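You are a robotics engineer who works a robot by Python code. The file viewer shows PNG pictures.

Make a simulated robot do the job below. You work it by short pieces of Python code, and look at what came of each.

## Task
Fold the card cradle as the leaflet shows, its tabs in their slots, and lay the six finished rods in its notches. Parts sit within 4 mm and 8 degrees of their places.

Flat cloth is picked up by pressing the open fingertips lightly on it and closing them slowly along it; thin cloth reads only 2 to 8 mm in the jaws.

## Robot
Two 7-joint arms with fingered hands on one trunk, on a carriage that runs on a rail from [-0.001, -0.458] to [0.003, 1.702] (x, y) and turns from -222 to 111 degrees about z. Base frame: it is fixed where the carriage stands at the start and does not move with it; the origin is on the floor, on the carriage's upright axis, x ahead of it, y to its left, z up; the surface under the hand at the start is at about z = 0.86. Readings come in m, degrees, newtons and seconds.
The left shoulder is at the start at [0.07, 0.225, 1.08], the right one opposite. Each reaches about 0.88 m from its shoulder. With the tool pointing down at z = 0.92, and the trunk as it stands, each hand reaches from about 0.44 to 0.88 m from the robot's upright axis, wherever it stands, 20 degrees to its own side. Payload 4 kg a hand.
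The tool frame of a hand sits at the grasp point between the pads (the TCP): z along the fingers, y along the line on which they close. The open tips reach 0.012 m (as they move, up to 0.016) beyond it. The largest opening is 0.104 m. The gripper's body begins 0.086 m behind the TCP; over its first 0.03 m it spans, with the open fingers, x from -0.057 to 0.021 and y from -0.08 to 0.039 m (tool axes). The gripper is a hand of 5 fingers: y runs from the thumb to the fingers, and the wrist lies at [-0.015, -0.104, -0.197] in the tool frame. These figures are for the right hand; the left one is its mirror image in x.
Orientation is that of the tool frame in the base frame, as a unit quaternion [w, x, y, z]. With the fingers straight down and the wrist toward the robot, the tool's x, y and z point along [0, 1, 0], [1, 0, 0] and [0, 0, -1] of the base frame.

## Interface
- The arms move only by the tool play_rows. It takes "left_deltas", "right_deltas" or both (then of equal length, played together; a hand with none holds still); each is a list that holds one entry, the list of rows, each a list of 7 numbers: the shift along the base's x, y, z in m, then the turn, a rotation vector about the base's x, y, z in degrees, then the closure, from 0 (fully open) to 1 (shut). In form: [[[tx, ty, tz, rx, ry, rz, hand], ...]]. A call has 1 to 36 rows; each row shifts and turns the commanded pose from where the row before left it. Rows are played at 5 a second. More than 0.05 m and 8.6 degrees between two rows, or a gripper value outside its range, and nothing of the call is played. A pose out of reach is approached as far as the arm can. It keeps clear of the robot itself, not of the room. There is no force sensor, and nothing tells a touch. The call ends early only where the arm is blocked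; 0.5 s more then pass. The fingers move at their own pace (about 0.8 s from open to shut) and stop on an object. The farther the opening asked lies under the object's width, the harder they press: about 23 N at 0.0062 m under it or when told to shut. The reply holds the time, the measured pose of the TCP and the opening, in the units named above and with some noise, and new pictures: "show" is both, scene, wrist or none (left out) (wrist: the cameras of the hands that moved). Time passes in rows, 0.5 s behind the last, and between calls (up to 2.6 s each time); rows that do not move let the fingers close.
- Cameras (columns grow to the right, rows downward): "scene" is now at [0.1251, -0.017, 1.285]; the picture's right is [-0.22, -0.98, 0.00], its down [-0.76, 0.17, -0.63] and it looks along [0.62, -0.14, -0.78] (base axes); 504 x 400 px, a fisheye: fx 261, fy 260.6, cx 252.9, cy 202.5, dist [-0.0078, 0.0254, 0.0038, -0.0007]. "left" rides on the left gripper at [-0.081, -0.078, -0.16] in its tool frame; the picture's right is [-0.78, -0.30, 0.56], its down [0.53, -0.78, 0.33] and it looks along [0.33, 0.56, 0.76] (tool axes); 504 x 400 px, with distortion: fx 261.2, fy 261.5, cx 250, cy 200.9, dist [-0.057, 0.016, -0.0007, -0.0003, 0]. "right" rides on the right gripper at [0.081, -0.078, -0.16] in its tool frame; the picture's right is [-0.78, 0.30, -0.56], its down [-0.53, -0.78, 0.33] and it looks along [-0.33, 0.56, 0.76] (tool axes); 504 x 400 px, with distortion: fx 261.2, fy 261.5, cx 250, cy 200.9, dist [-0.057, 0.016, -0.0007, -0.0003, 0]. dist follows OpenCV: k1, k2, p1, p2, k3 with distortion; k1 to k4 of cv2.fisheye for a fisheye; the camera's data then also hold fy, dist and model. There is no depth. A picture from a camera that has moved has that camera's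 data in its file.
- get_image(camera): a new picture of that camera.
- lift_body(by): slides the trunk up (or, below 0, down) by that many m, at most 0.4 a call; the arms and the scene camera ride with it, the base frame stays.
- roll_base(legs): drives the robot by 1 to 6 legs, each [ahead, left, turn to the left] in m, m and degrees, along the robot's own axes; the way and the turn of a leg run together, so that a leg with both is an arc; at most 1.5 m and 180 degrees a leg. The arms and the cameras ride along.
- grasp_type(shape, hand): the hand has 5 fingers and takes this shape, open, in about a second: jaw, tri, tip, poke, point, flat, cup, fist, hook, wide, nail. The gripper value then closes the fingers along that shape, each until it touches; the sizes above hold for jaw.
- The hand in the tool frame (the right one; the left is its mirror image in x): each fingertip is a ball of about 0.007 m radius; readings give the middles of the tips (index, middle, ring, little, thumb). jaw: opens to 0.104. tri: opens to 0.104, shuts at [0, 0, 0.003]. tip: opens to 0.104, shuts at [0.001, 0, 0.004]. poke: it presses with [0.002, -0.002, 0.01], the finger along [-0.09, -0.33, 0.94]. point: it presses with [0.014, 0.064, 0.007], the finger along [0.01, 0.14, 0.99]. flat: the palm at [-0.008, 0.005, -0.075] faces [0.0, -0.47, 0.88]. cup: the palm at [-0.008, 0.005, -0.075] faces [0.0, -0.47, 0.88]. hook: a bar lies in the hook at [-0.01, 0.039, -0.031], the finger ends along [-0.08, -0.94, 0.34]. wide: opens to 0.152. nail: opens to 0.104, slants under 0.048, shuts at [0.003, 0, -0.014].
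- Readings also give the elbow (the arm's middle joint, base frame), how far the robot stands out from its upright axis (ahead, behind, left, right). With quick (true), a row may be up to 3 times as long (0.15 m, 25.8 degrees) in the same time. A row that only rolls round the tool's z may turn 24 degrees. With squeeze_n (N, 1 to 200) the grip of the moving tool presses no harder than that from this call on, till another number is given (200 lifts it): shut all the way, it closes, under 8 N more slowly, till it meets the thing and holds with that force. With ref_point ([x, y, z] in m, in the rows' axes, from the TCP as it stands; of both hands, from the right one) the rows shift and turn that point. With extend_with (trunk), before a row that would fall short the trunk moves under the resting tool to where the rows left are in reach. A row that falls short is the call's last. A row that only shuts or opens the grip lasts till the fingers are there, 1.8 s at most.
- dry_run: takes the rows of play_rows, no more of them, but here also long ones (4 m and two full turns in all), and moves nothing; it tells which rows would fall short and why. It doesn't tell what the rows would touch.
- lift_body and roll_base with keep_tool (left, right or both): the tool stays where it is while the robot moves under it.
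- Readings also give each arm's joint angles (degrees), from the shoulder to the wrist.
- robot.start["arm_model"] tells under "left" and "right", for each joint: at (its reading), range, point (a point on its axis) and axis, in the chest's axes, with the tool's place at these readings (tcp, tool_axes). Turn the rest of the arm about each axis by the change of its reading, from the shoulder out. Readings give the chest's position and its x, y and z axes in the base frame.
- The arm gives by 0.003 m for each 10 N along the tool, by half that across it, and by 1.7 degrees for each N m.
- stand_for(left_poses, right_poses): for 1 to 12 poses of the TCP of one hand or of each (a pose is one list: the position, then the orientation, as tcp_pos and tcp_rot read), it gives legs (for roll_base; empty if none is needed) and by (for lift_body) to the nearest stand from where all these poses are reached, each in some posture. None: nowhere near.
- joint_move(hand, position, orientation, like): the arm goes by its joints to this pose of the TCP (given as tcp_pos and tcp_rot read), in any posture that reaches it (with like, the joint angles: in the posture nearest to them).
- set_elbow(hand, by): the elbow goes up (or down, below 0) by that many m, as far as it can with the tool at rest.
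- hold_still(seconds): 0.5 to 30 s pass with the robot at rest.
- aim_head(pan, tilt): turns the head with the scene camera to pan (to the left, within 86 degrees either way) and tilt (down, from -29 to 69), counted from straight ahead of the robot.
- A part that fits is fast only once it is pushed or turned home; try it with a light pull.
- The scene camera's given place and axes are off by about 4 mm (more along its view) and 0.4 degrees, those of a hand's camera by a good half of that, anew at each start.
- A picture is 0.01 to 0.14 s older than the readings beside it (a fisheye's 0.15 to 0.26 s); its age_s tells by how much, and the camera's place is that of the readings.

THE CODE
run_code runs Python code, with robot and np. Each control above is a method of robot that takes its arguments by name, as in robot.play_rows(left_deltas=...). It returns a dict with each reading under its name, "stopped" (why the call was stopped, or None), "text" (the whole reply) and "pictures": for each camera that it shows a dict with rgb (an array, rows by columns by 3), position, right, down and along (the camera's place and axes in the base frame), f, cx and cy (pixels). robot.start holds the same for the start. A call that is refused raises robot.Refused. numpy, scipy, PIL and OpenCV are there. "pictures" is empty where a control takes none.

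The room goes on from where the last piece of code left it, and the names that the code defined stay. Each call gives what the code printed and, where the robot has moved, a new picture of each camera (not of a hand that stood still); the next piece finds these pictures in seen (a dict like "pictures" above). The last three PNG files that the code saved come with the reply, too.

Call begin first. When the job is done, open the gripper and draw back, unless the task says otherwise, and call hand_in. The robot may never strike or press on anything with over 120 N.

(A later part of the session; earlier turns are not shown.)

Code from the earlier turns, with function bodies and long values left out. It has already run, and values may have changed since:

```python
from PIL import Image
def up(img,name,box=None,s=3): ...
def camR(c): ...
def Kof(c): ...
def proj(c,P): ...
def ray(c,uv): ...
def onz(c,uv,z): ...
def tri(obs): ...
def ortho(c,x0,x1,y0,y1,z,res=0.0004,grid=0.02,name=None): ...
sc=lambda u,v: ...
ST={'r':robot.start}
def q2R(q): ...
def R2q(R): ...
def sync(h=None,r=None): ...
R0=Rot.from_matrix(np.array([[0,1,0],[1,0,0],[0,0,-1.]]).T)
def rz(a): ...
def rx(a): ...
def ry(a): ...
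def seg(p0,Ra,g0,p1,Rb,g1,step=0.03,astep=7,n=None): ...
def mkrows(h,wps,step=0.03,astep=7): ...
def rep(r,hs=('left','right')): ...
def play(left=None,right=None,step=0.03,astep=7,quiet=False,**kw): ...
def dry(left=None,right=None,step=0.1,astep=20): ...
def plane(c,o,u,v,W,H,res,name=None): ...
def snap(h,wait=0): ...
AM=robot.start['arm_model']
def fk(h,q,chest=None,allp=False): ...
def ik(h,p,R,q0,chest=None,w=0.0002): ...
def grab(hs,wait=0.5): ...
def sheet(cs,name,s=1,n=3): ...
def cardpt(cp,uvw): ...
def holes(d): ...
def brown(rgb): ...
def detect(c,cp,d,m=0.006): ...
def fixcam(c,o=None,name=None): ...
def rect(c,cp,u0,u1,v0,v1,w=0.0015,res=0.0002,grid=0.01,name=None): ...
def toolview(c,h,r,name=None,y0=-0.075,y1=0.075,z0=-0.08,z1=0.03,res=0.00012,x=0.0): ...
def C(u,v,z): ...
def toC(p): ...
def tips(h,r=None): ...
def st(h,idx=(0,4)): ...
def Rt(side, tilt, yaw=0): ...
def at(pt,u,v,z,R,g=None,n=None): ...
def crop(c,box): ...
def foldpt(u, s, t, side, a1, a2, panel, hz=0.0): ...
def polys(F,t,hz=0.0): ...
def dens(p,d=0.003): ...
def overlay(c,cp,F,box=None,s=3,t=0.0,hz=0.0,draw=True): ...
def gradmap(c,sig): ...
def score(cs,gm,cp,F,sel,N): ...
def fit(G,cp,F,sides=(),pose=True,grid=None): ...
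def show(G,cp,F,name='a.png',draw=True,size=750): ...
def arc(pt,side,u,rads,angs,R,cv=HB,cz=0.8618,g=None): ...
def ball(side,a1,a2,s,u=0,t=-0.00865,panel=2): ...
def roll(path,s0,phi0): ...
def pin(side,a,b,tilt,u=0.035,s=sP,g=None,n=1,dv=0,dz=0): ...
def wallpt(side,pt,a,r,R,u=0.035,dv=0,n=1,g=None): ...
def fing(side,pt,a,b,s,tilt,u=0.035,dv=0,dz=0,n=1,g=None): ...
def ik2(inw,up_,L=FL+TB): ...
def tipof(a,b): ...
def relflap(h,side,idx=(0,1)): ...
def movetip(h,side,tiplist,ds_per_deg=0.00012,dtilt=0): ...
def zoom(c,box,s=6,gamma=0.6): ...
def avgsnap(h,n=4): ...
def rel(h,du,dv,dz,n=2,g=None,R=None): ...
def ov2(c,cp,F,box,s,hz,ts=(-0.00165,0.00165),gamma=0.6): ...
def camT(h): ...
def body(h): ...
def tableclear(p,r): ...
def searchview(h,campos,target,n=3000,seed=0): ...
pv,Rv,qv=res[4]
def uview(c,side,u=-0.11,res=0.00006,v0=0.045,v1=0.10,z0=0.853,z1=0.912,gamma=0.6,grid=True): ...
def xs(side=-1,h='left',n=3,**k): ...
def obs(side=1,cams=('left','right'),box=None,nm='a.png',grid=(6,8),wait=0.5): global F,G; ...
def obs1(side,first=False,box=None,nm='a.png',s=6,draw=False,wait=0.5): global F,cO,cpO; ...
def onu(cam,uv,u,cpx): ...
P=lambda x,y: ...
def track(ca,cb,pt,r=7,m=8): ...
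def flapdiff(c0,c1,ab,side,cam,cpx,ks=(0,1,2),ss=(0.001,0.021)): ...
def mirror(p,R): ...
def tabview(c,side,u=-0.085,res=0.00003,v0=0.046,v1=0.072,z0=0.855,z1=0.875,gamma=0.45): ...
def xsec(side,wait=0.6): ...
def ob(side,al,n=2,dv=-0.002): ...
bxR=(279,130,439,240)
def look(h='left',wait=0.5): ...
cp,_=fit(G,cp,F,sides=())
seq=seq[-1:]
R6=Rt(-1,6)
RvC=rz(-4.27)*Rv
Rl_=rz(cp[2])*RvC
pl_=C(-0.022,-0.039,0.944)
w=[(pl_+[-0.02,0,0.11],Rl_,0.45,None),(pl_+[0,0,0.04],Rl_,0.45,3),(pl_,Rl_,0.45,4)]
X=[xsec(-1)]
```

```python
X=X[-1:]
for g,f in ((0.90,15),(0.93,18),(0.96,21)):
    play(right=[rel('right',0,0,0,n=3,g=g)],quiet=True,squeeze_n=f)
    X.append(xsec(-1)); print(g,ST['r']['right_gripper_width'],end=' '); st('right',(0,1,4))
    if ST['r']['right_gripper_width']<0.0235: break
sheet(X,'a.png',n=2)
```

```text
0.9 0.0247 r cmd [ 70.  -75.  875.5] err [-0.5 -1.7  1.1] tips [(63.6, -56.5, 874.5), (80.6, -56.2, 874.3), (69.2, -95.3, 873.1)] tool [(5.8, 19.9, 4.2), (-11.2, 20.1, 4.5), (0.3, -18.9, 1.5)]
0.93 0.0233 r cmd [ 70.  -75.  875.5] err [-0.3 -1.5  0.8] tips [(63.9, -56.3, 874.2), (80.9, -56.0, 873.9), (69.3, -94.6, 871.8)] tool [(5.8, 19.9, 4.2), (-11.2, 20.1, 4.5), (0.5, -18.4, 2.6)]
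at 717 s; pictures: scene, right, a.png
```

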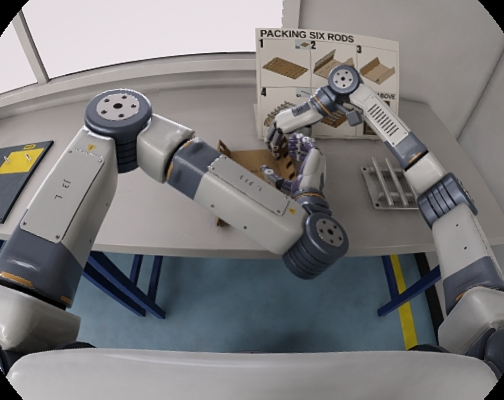

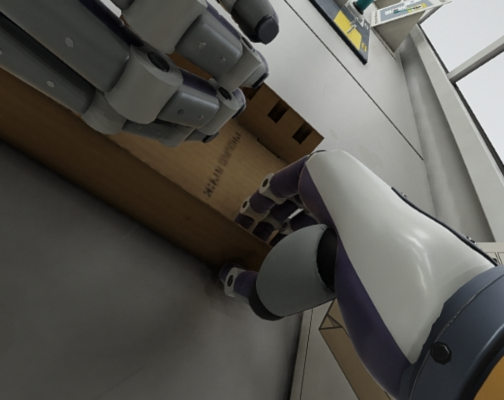

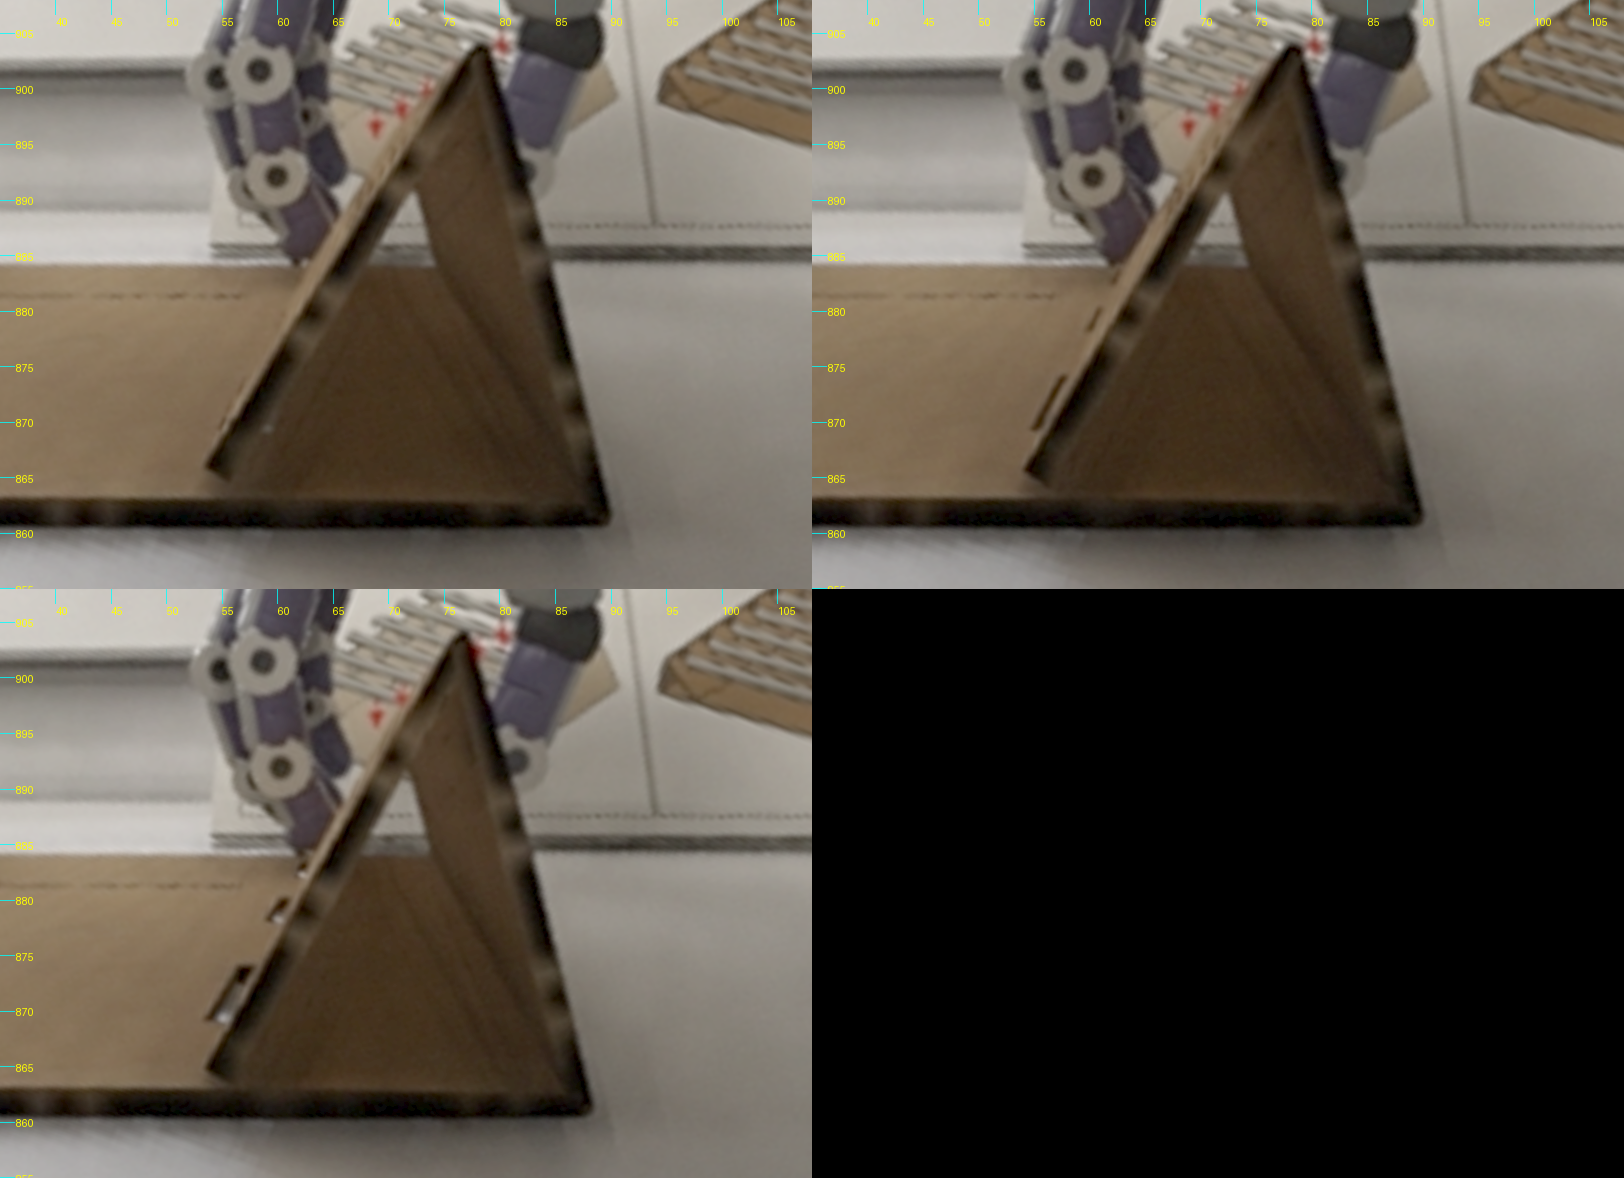

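```python
X=X[-1:]
play(right=[rel('right',0,0,-0.0015,n=3)],quiet=True)
X.append(xsec(-1,wait=8)); print(ST['r']['right_gripper_width'],end=' '); st('right',(0,1,4))
play(right=[rel('right',0,0,0,n=2,g=g) for g in (0.87,0.83,0.79,0.75,0.70,0.6)],quiet=True)
X.append(xsec(-1)); X.append(xsec(-1,wait=20))
sheet(X,'a.png',n=2)
```

```text
0.0237 r cmd [ 70. -75. 874.] err [-0.4 -1.4  2.2] tips [(64.3, -57.2, 874.7), (80.8, -55.9, 873.9), (69.2, -94.4, 871.7)] tool [(5.3, 19.0, 3.5), (-11.2, 20.1, 4.5), (0.5, -18.4, 2.6)]
at 749 s; pictures: scene, right, a.png
```

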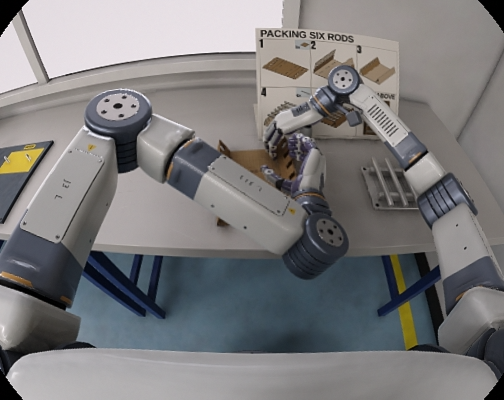

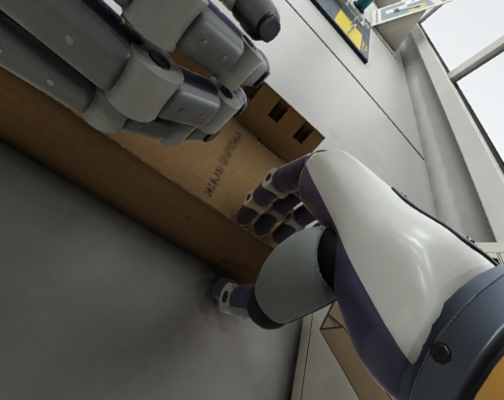

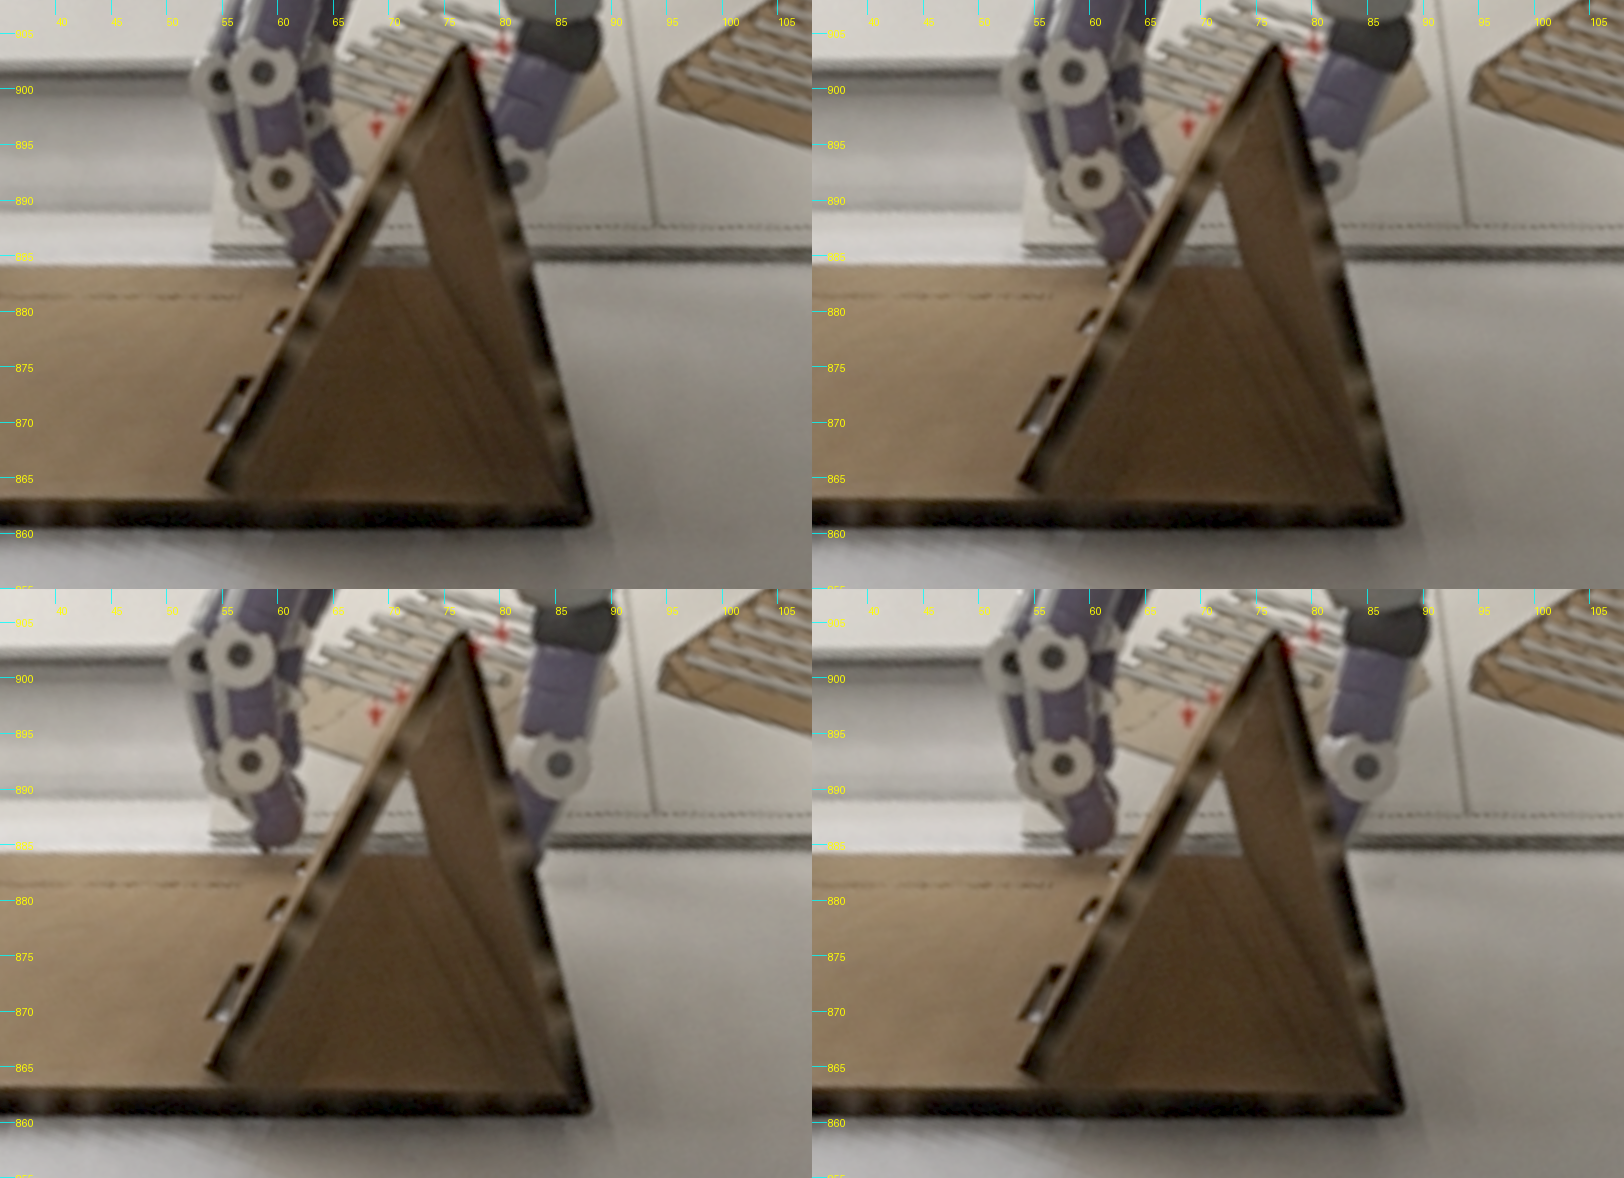

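```python
play(right=[rel('right',0,0,0.02,n=3,g=0.58),rel('right',0,0,0.06,n=3),rel('right',-0.02,-0.12,0.15,n=5,g=0.6)],quiet=True,squeeze_n=200)
play(left=[rel('left',0,0,0.05,n=3),rel('left',-0.01,0,0.11,n=3),(C(-0.03,0.05,1.04),rz(cp[2]-20)*R0,0.45,None),(C(0.0,0.19,1.01),Rt(1,6),0.45,None)])
G=grab(['scene','left','right']); sync()
F={-1:[104,135.5],1:[104,136]}
cp,_=fit(G,cp+[0,0,1.0,0],F,sides=())
show(G,cp,F,'a.png')
q0=ST['r']['right_joint angles']; print(q0, AM['right']['range'])
for nm,p,R in [('rack in',[0.52,-0.165,0.893],rz(90)*R0),('rack in far',[0.52,-0.37,0.893],rz(90)*R0),('rack out',[0.52,-0.165,0.893],rz(-90)*R0),('rack out far',[0.52,-0.37,0.893],rz(-90)*R0),('cr near',C(-0.0875,0,0.893),rz(cp[2])*R0),('cr far',C(0.0875,0,0.893),rz(cp[2])*R0)]:
    print(nm,ik('right',np.array(p),R,q0),ik('right',np.array(p),R,[86,35,-77,126,60,-85,65]))
```

```text
left p [0.4973 0.3075 1.0081] err_mm [ 0.3 -1.3 -1.9] rot [-0.1  0.1 -0.1] w 0.0571 J [78.2, 53.9, -54.4, 101.4, 113.5, -81.5, -34.1] elb [0.2811, 0.621, 1.0495]
fit [0.5206 0.1213 5.3743 0.8618] {-1: [104.0, 135.5], 1: [104, 136]} 0.746
[82.0, 34.8, -47.8, 65.4, 108.3, -102.7, -59.2] [[-66.0, 170.0], [-23.0, 147.0], [-147.0, 147.0], [2.0, 144.0], [-164.0, 164.0], [-115.0, 115.0], [-172.0, 172.0]]
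rack in (array([ 61.5,  58.2, -47.7,  89.2, 108.1, -90.2, -61.6]), np.float64(0.0), np.float64(0.0)) (array([ 61.5,  58.2, -47.7,  89.3, 108.1, -90.2, -61.6]), np.float64(0.0), np.float64(0.0))
rack in far (array([  67.9,   62.5,  -48.1,   55.6,  106.8, -107.2,  -92.9]), np.float64(0.0), np.float64(0.0)) (array([  67.4,   62.3,  -47.1,   55.7,  106.2, -107.5,  -92.8]), np.float64(0.0), np.float64(0.0))
rack out (array([ 128.6,   27.2, -145. ,  119.7,   80. ,  -86.8, -170. ]), np.float64(13.0), np.float64(30.0)) (array([ 102.6,   44.9, -105.2,  104.4,   76.8, -113. ,  145. ]), np.float64(0.0), np.float64(0.0))
rack out far (array([ 120.9,   54. , -145. ,  112.4,   55.3, -100.3, -170. ]), np.float64(23.7), np.float64(50.5)) (array([  81.6,   67.9,  -77.9,   96.7,   52.9, -110.5,  110.6]), np.float64(0.0), np.float64(0.0))
cr near (array([  65.8,   21.8,  -65.9,  129.7,   40.3, -113. ,   78.5]), np.float64(0.0), np.float64(0.0)) (array([  82.9,   26.4,  -81.8,  129.7,   50.9, -100.7,   91. ]), np.float64(0.0), np.float64(0.0))
cr far (array([ 63.3,  12.2, -53.5,  94.4,  30.5, -97.7,  50.4]), np.float64(0.0), np.float64(0.0)) (array([ 84.6,  20.7, -81.8,  94.5,  51.2, -82.3,  68.1]), np.float64(0.0), np.float64(0.0))
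at 759 s; pictures: scene, right, left, a.png
```

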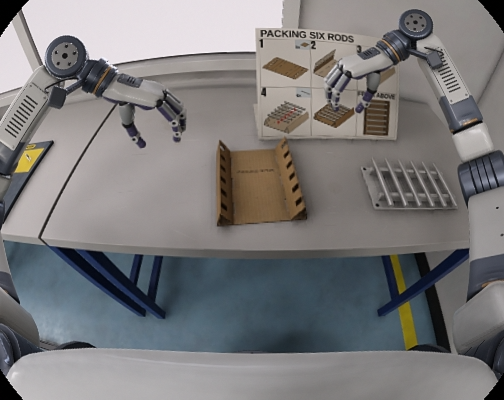

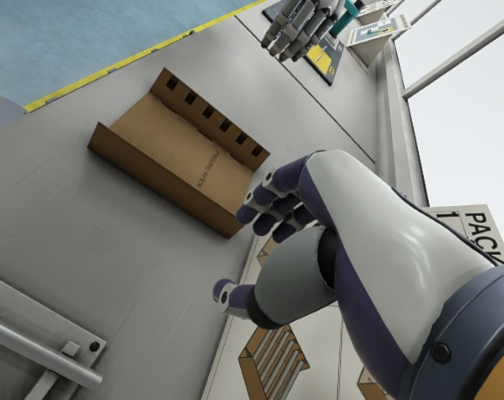

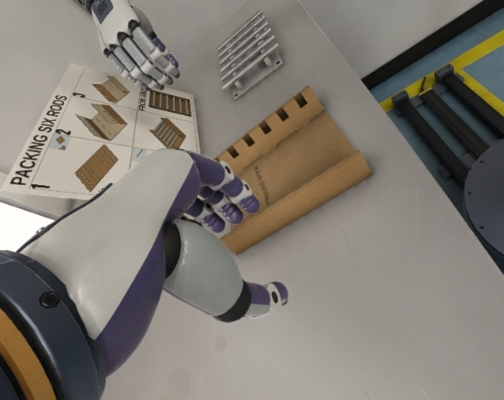

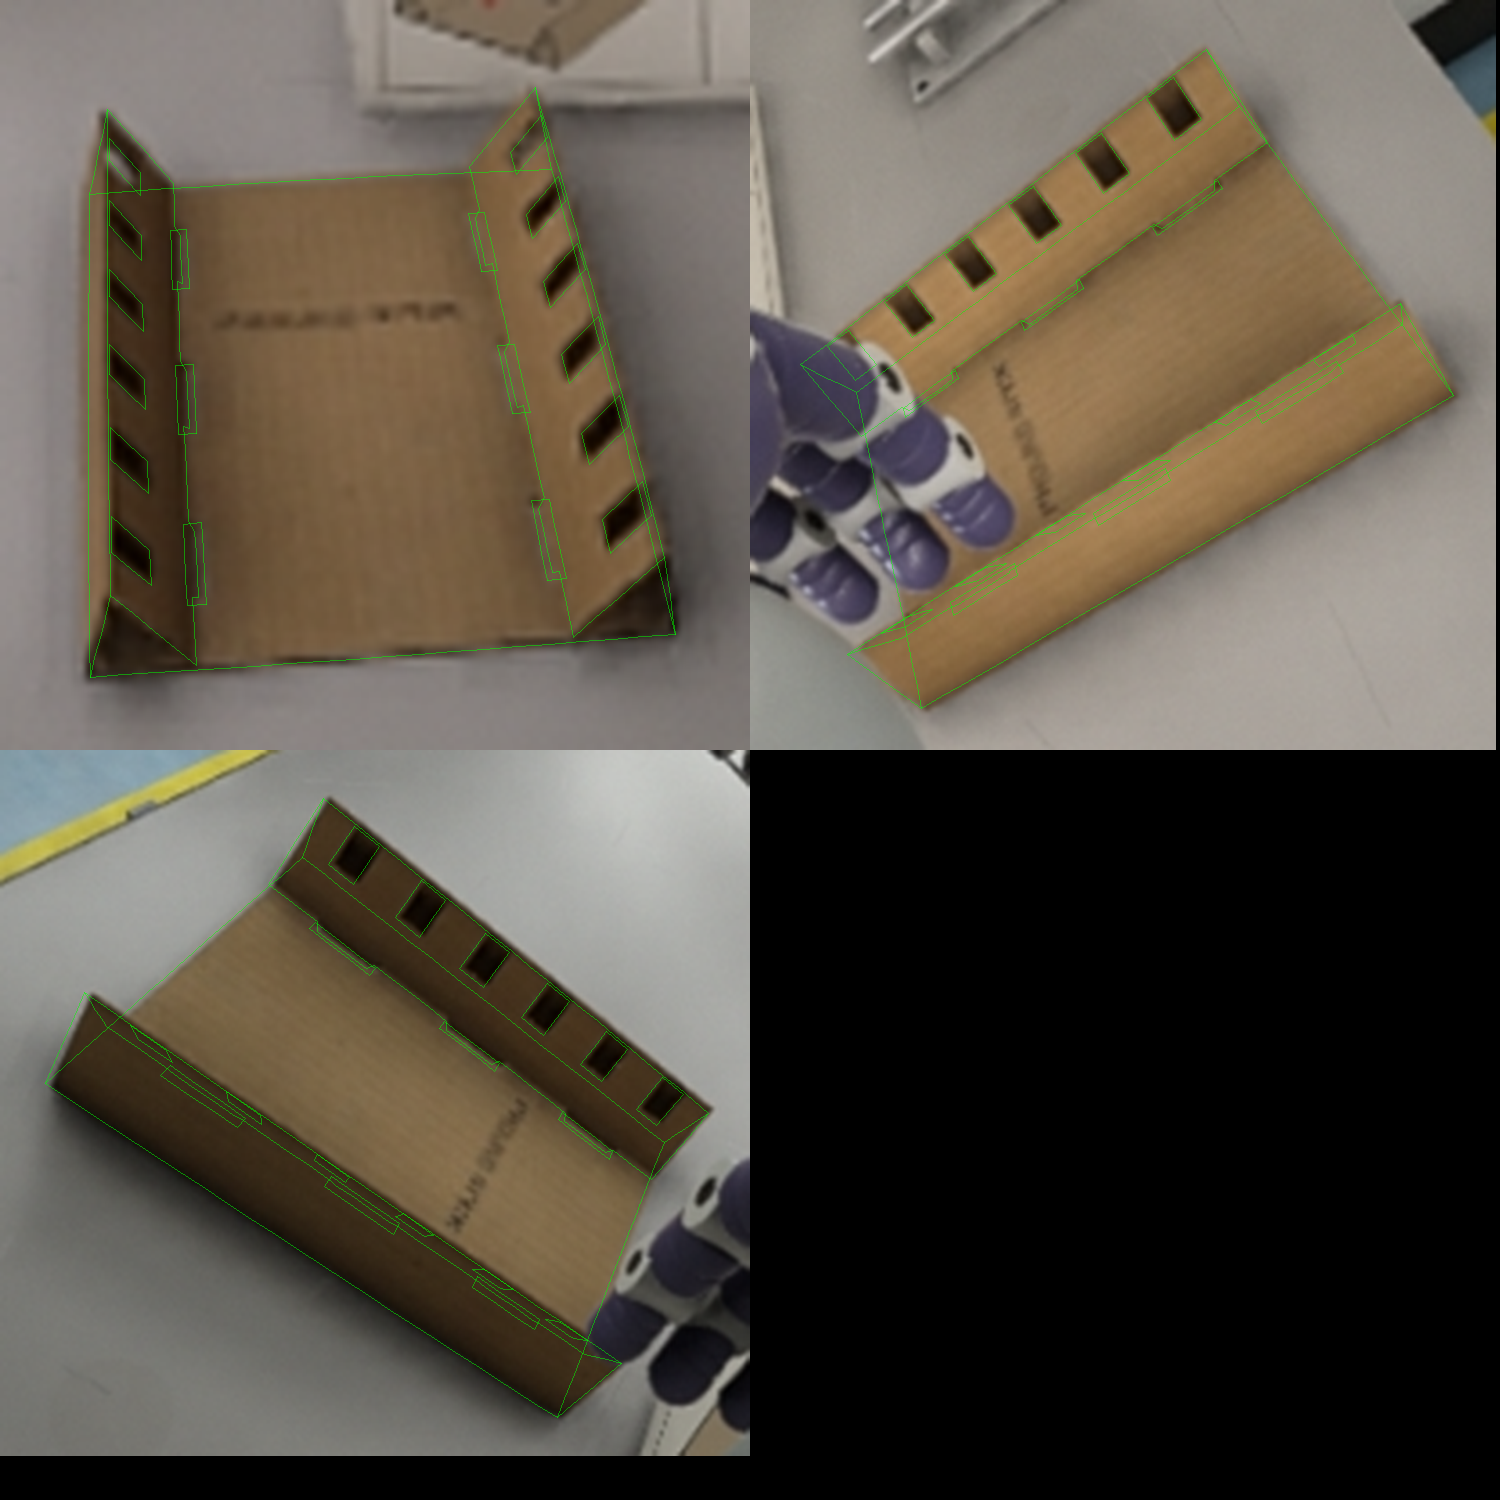

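```python
Rr=rz(90)*R0
RV=[]
for p,R in [([0.60,-0.22,1.0],rx(6)*Rr),([0.58,-0.33,0.98],rx(12)*Rr),([0.62,-0.27,0.98],rz(-25)*Rr),([0.60,-0.28,1.0],rz(-60)*Rr)]:
    w=[(np.array(p),R,0.6,None)]
    t=dry(right=w)['text']; print(t[:60])
    if not t.startswith('every'): print(t); continue
    play(right=w,quiet=True); RV.append(grab(['right'],0.6)['right'])
sheet(RV,'a.png',s=1.9,n=2)
```

```text
every row is in reach
right fingertips at the last pose, as 
every row is in reach
right fingertips at the last pose, as 
every row is in reach
right fingertips at the last pose, as 
every row is in reach
right fingertips at the last pose, as
at 767 s; pictures: scene, right, a.png
```

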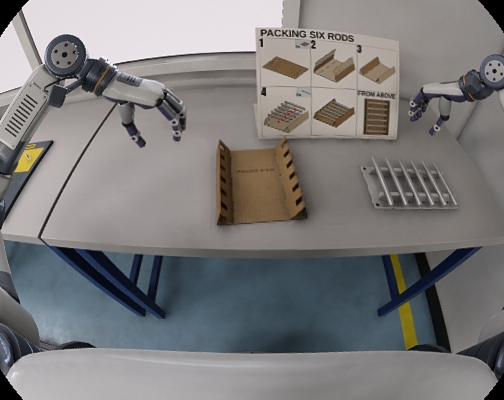

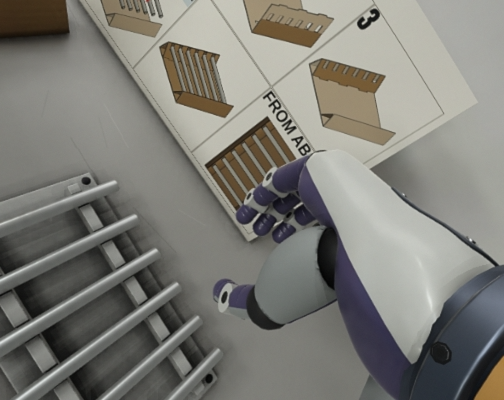

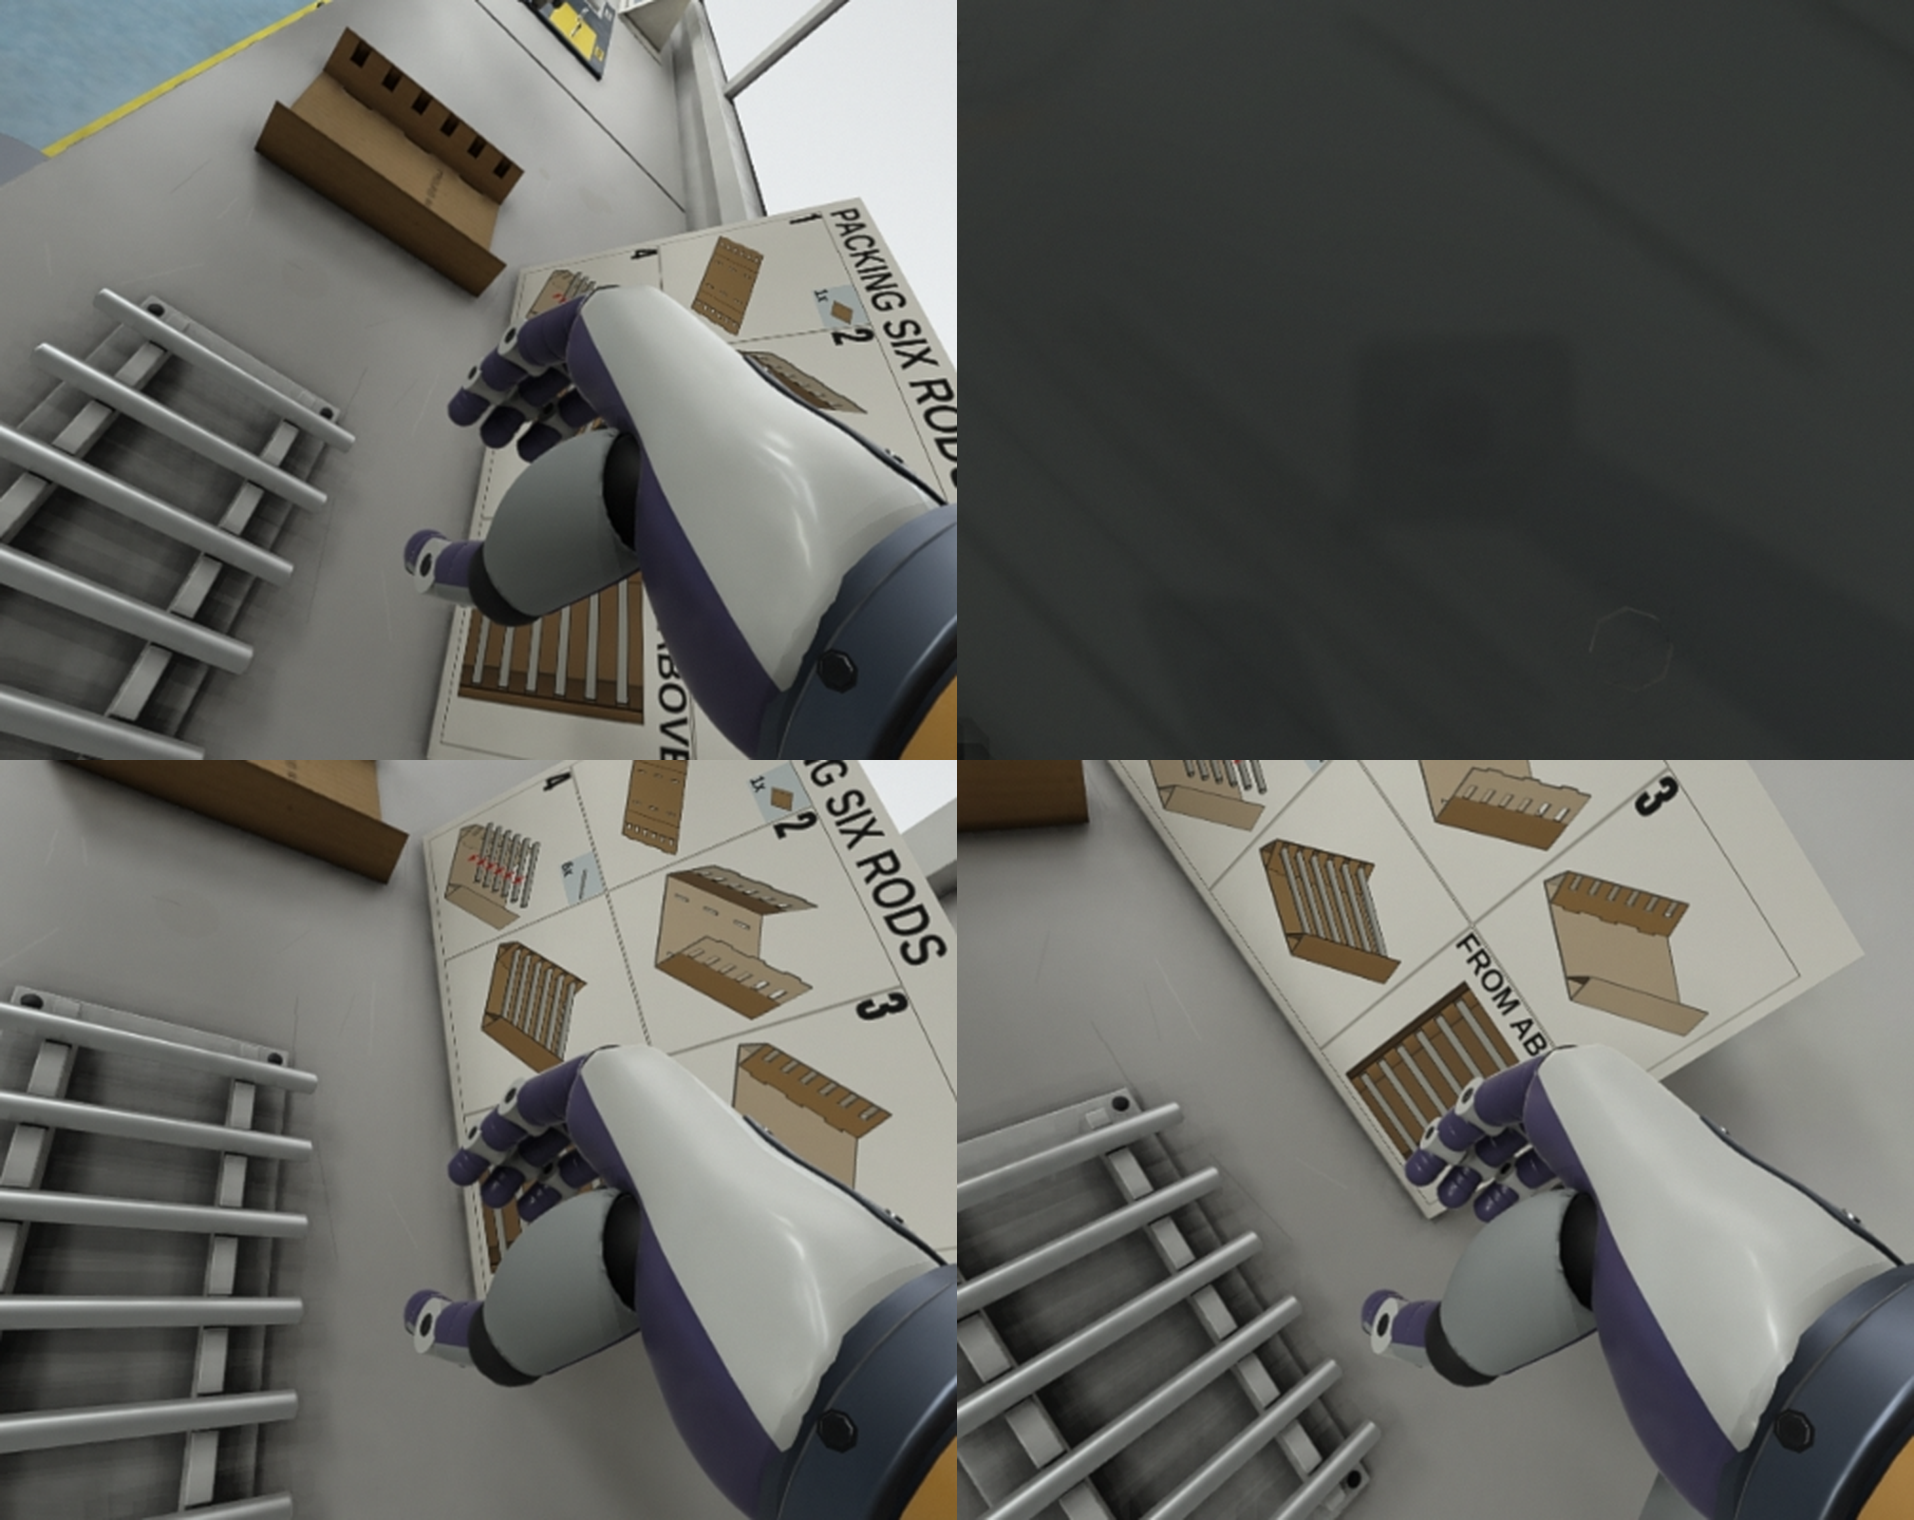

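```python
for c in RV: print(c['r']['right_joint angles'],c['r']['right_elbow'],c['r']['stands out'])
sc=dict(snap('scene')); sc['name']='scene'; s_=fixcam(sc)
print(onz(s_,[(420,258),(438,345),(400,258),(415,345)],0.0).round(2))
print(onz(s_,[(425,100),(470,160),(470,245),(380,248),(100,245)],0.86).round(3))
Image.fromarray(sc['rgb']).resize((1512,1200),Image.BICUBIC).save('a.png')
```

```text
[80.6, 44.6, -44.7, 53.3, 105.3, -108.7, -73.0] [0.323, -0.322, 1.0605] [0.662, 0.228, 1.791, 0.81]
[89.0, 47.6, -58.4, 27.8, 112.5, -116.0, -94.9] [0.3128, -0.3334, 1.0861] [0.641, 0.228, 1.791, 0.81]
[84.5, 54.7, -61.1, 60.0, 107.0, -90.1, -57.6] [0.2792, -0.3625, 1.0745] [0.686, 0.228, 1.791, 0.81]
[84.6, 66.2, -61.5, 82.1, 93.7, -77.1, -14.9] [0.2247, -0.3971, 1.0752] [0.668, 0.228, 1.791, 0.81]
[[ 0.7  -0.91  0.  ]
 [ 0.16 -0.88  0.  ]
 [ 0.71 -0.76  0.  ]
 [ 0.19 -0.73  0.  ]]
[[ 1.025 -0.604  0.86 ]
 [ 0.648 -0.596  0.86 ]
 [ 0.337 -0.387  0.86 ]
 [ 0.347 -0.126  0.86 ]
 [ 0.346  0.448  0.86 ]]
at 767 s; pictures: a.png
```

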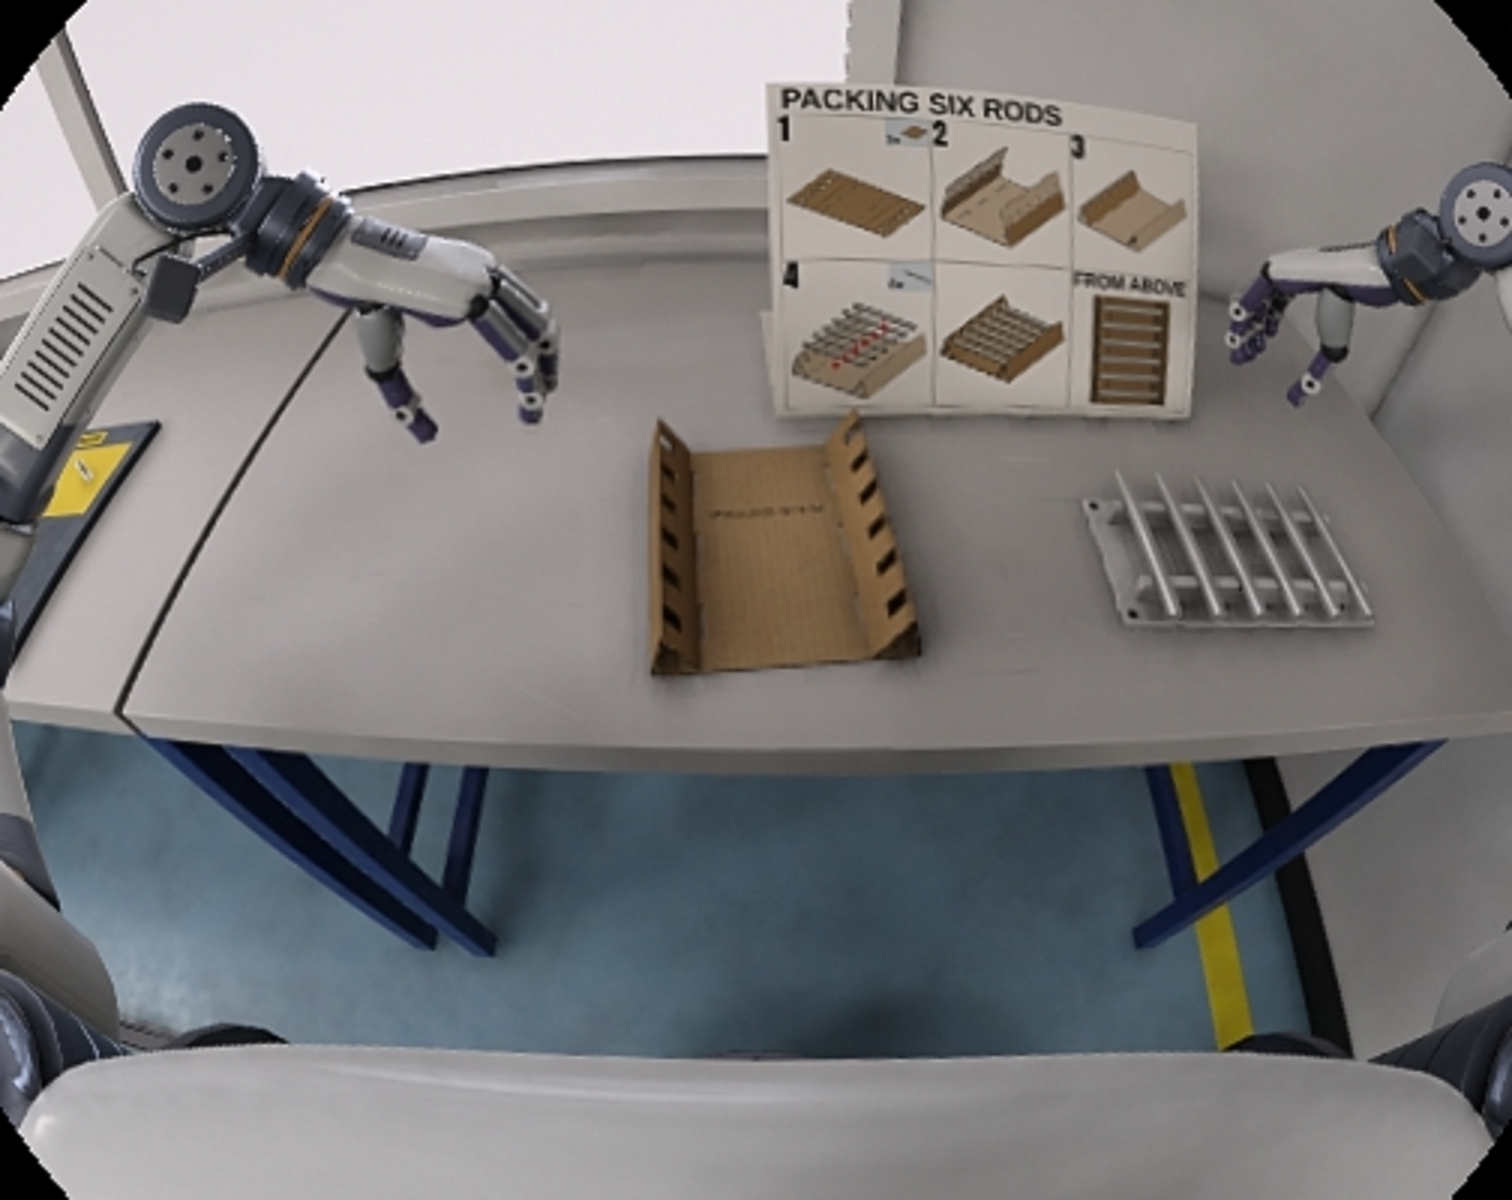

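```python
for cy in (0.0,-0.05,-0.10):
    ch=[-0.001,cy,1.0814]; print('chest',cy)
    for nm,p,R,q in [('rack near',[0.52,-0.165,0.893],rz(90)*R0,[75,50,-55,90,108,-85,-45]),('rack far',[0.52,-0.37,0.893],rz(90)*R0,[75,50,-55,90,108,-85,-45]),('cr near',C(-0.0875,0,0.893),rz(cp[2])*R0,[86,20,-80,115,50,-85,65]),('cr far',C(0.0875,0,0.893),rz(cp[2])*R0,[86,20,-80,115,50,-85,65])]:
        q_,e1,e2=ik('right',np.array(p),R,q,chest=ch); pts=fk('right',q_,ch,allp=True)[2]
        print('  ',nm,q_,e1,e2,'elb',pts[3].round(2))
```

```text
chest 0.0
   rack near [ 69.   48.  -58.9  96.9 103.9 -80.1 -45.2] 0.0 0.0 elb [ 0.3  -0.47  1.  ]
   rack far [ 66.3  63.8 -54.1  80.8 113.4 -92.6 -72.7] 0.0 0.0 elb [ 0.22 -0.52  1.03]
   cr near [  82.5    2.3  -82.4  110.7   48.  -104.8   94. ] 0.0 0.0 elb [ 0.41 -0.22  1.04]
   cr far [ 84.9  -1.1 -81.6  75.4  48.1 -84.   70.1] 0.0 0.0 elb [ 0.41 -0.2   1.05]
chest -0.05
   rack near [ 70.3  42.2 -60.8  97.4 100.6 -78.1 -39.4] 0.0 0.0 elb [ 0.32 -0.49  1.  ]
   rack far [ 66.3  61.4 -54.7  86.9 112.1 -88.7 -65.7] 0.0 0.0 elb [ 0.24 -0.57  1.02]
   cr near [  83.    -5.9  -83.   101.7   47.2 -103.9   93.7] 0.0 0.0 elb [ 0.4  -0.22  1.04]
   cr far [ 85.6 -10.  -81.9  65.   47.8 -82.5  69.3] 0.0 0.0 elb [ 0.4  -0.2   1.06]
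chest -0.1
   rack near [ 71.6  35.9 -62.8  96.6  97.3 -76.4 -34.2] 0.0 0.0 elb [ 0.34 -0.51  1.  ]
   rack far [ 66.8  58.  -55.7  91.5 110.1 -85.5 -58.8] 0.0 0.0 elb [ 0.25 -0.6   1.02]
   cr near [  83.6  -14.   -83.6   91.5   46.5 -102.1   92.6] 0.0 0.0 elb [ 0.39 -0.22  1.05]
   cr far [ 86.5 -20.  -82.   51.4  47.9 -79.7  67. ] 0.0 0.0 elb [ 0.38 -0.19  1.07]
at 767 s; pictures: none, as the robot has not moved
```

```python
play(right=[(np.array([0.55,-0.17,1.02]),rz(-10)*Rr,0.6,None)],left=[(np.array([0.48,0.42,1.03]),None,0.45,None)],quiet=True)
ST['r']=robot.roll_base(legs=[[0,-0.13,0]]); print(ST['r']['text'][:1500]); 
ST['r']=robot.hold_still(seconds=0.7); sync()
```

```text
time_s: 771.4
left_tcp_pos: [0.4807, 0.2946, 1.0308]
left_tcp_rot: [0.054, 0.997, 0.061, 0.001]
left_gripper_width: 0.0571
left_shape: jaw
left_fingertips: [[-0.0056, 0.0361, 0.0038], [0.0118, 0.0357, 0.0041], [0.0277, 0.0356, 0.0], [0.0425, 0.0382, -0.0126], [0.0008, -0.0361, 0.0032]]
left_joint angles: [76.4, 65.0, -48.2, 95.7, 121.0, -91.6, -45.5]
left_elbow: [0.2258, 0.5333, 1.0574]
right_tcp_pos: [0.5489, -0.2963, 1.0211]
right_tcp_rot: [0.002, 0.089, 0.996, 0.0]
right_gripper_width: 0.0423
right_shape: jaw
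right_fingertips: [[0.0059, 0.0282, 0.0039], [-0.0114, 0.0287, 0.0035], [-0.0277, 0.029, 0.0003], [-0.0433, 0.03, -0.0122], [-0.0005, -0.0288, 0.0028]]
right_joint angles: [84.8, 56.6, -57.8, 82.1, 112.8, -93.9, -48.5]
right_elbow: [0.2733, -0.4961, 1.0753]
trunk travel left (down, up): [-0.577, 0.363]
robot x, y, heading: [0.0022, 0.0036, 0.1]
stands out: [0.612, 0.228, 1.919, 0.682]
chest position: [0.0004, 0.0035, 1.082]
chest axes: [[1.0, 0.0019, 0.0], [-0.0019, 1.0, -0.0006], [0.0, 0.0006, 1.0]]
head pan, tilt: [0.0, 52.0]
at 772 s; pictures: scene, right, left
```

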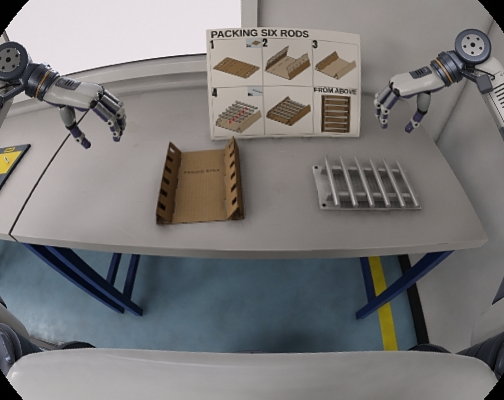

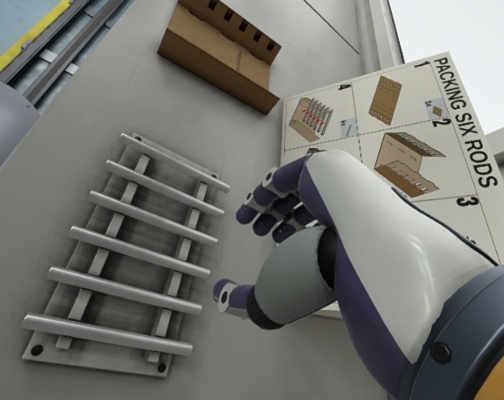

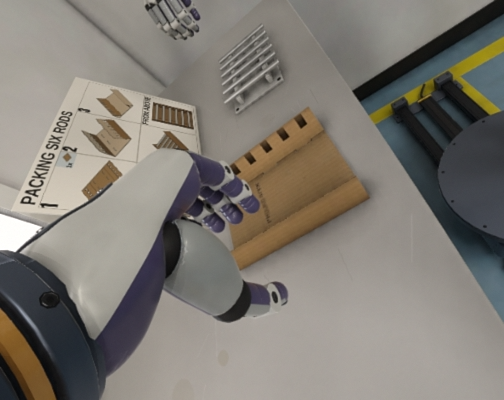

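```python
RV=[grab(['right'],0.5)['right']]
for p,R in [([0.54,-0.22,0.98],rz(0)*Rr),([0.55,-0.30,0.98],rz(-20)*Rr),([0.53,-0.25,1.0],rz(-60)*Rr)]:
    w=[(np.array(p),R,0.6,None)]
    t=dry(right=w)['text']
    if not t.startswith('every'): print(t); continue
    play(right=w,quiet=True); RV.append(grab(['right'],0.6)['right']); print(ST['r']['right_joint angles'])
sheet([ortho(fixcam(c),0.42,0.62,-0.41,-0.12,0.895,res=0.0003,grid=0.02) for c in RV],'a.png',n=2)
```

```text
[80.1, 50.2, -58.6, 87.5, 111.8, -90.3, -49.7]
[78.9, 60.9, -58.0, 88.5, 108.9, -84.6, -41.5]
[85.9, 64.8, -64.1, 111.3, 85.9, -75.8, 16.6]
at 778 s; pictures: scene, right, a.png
```

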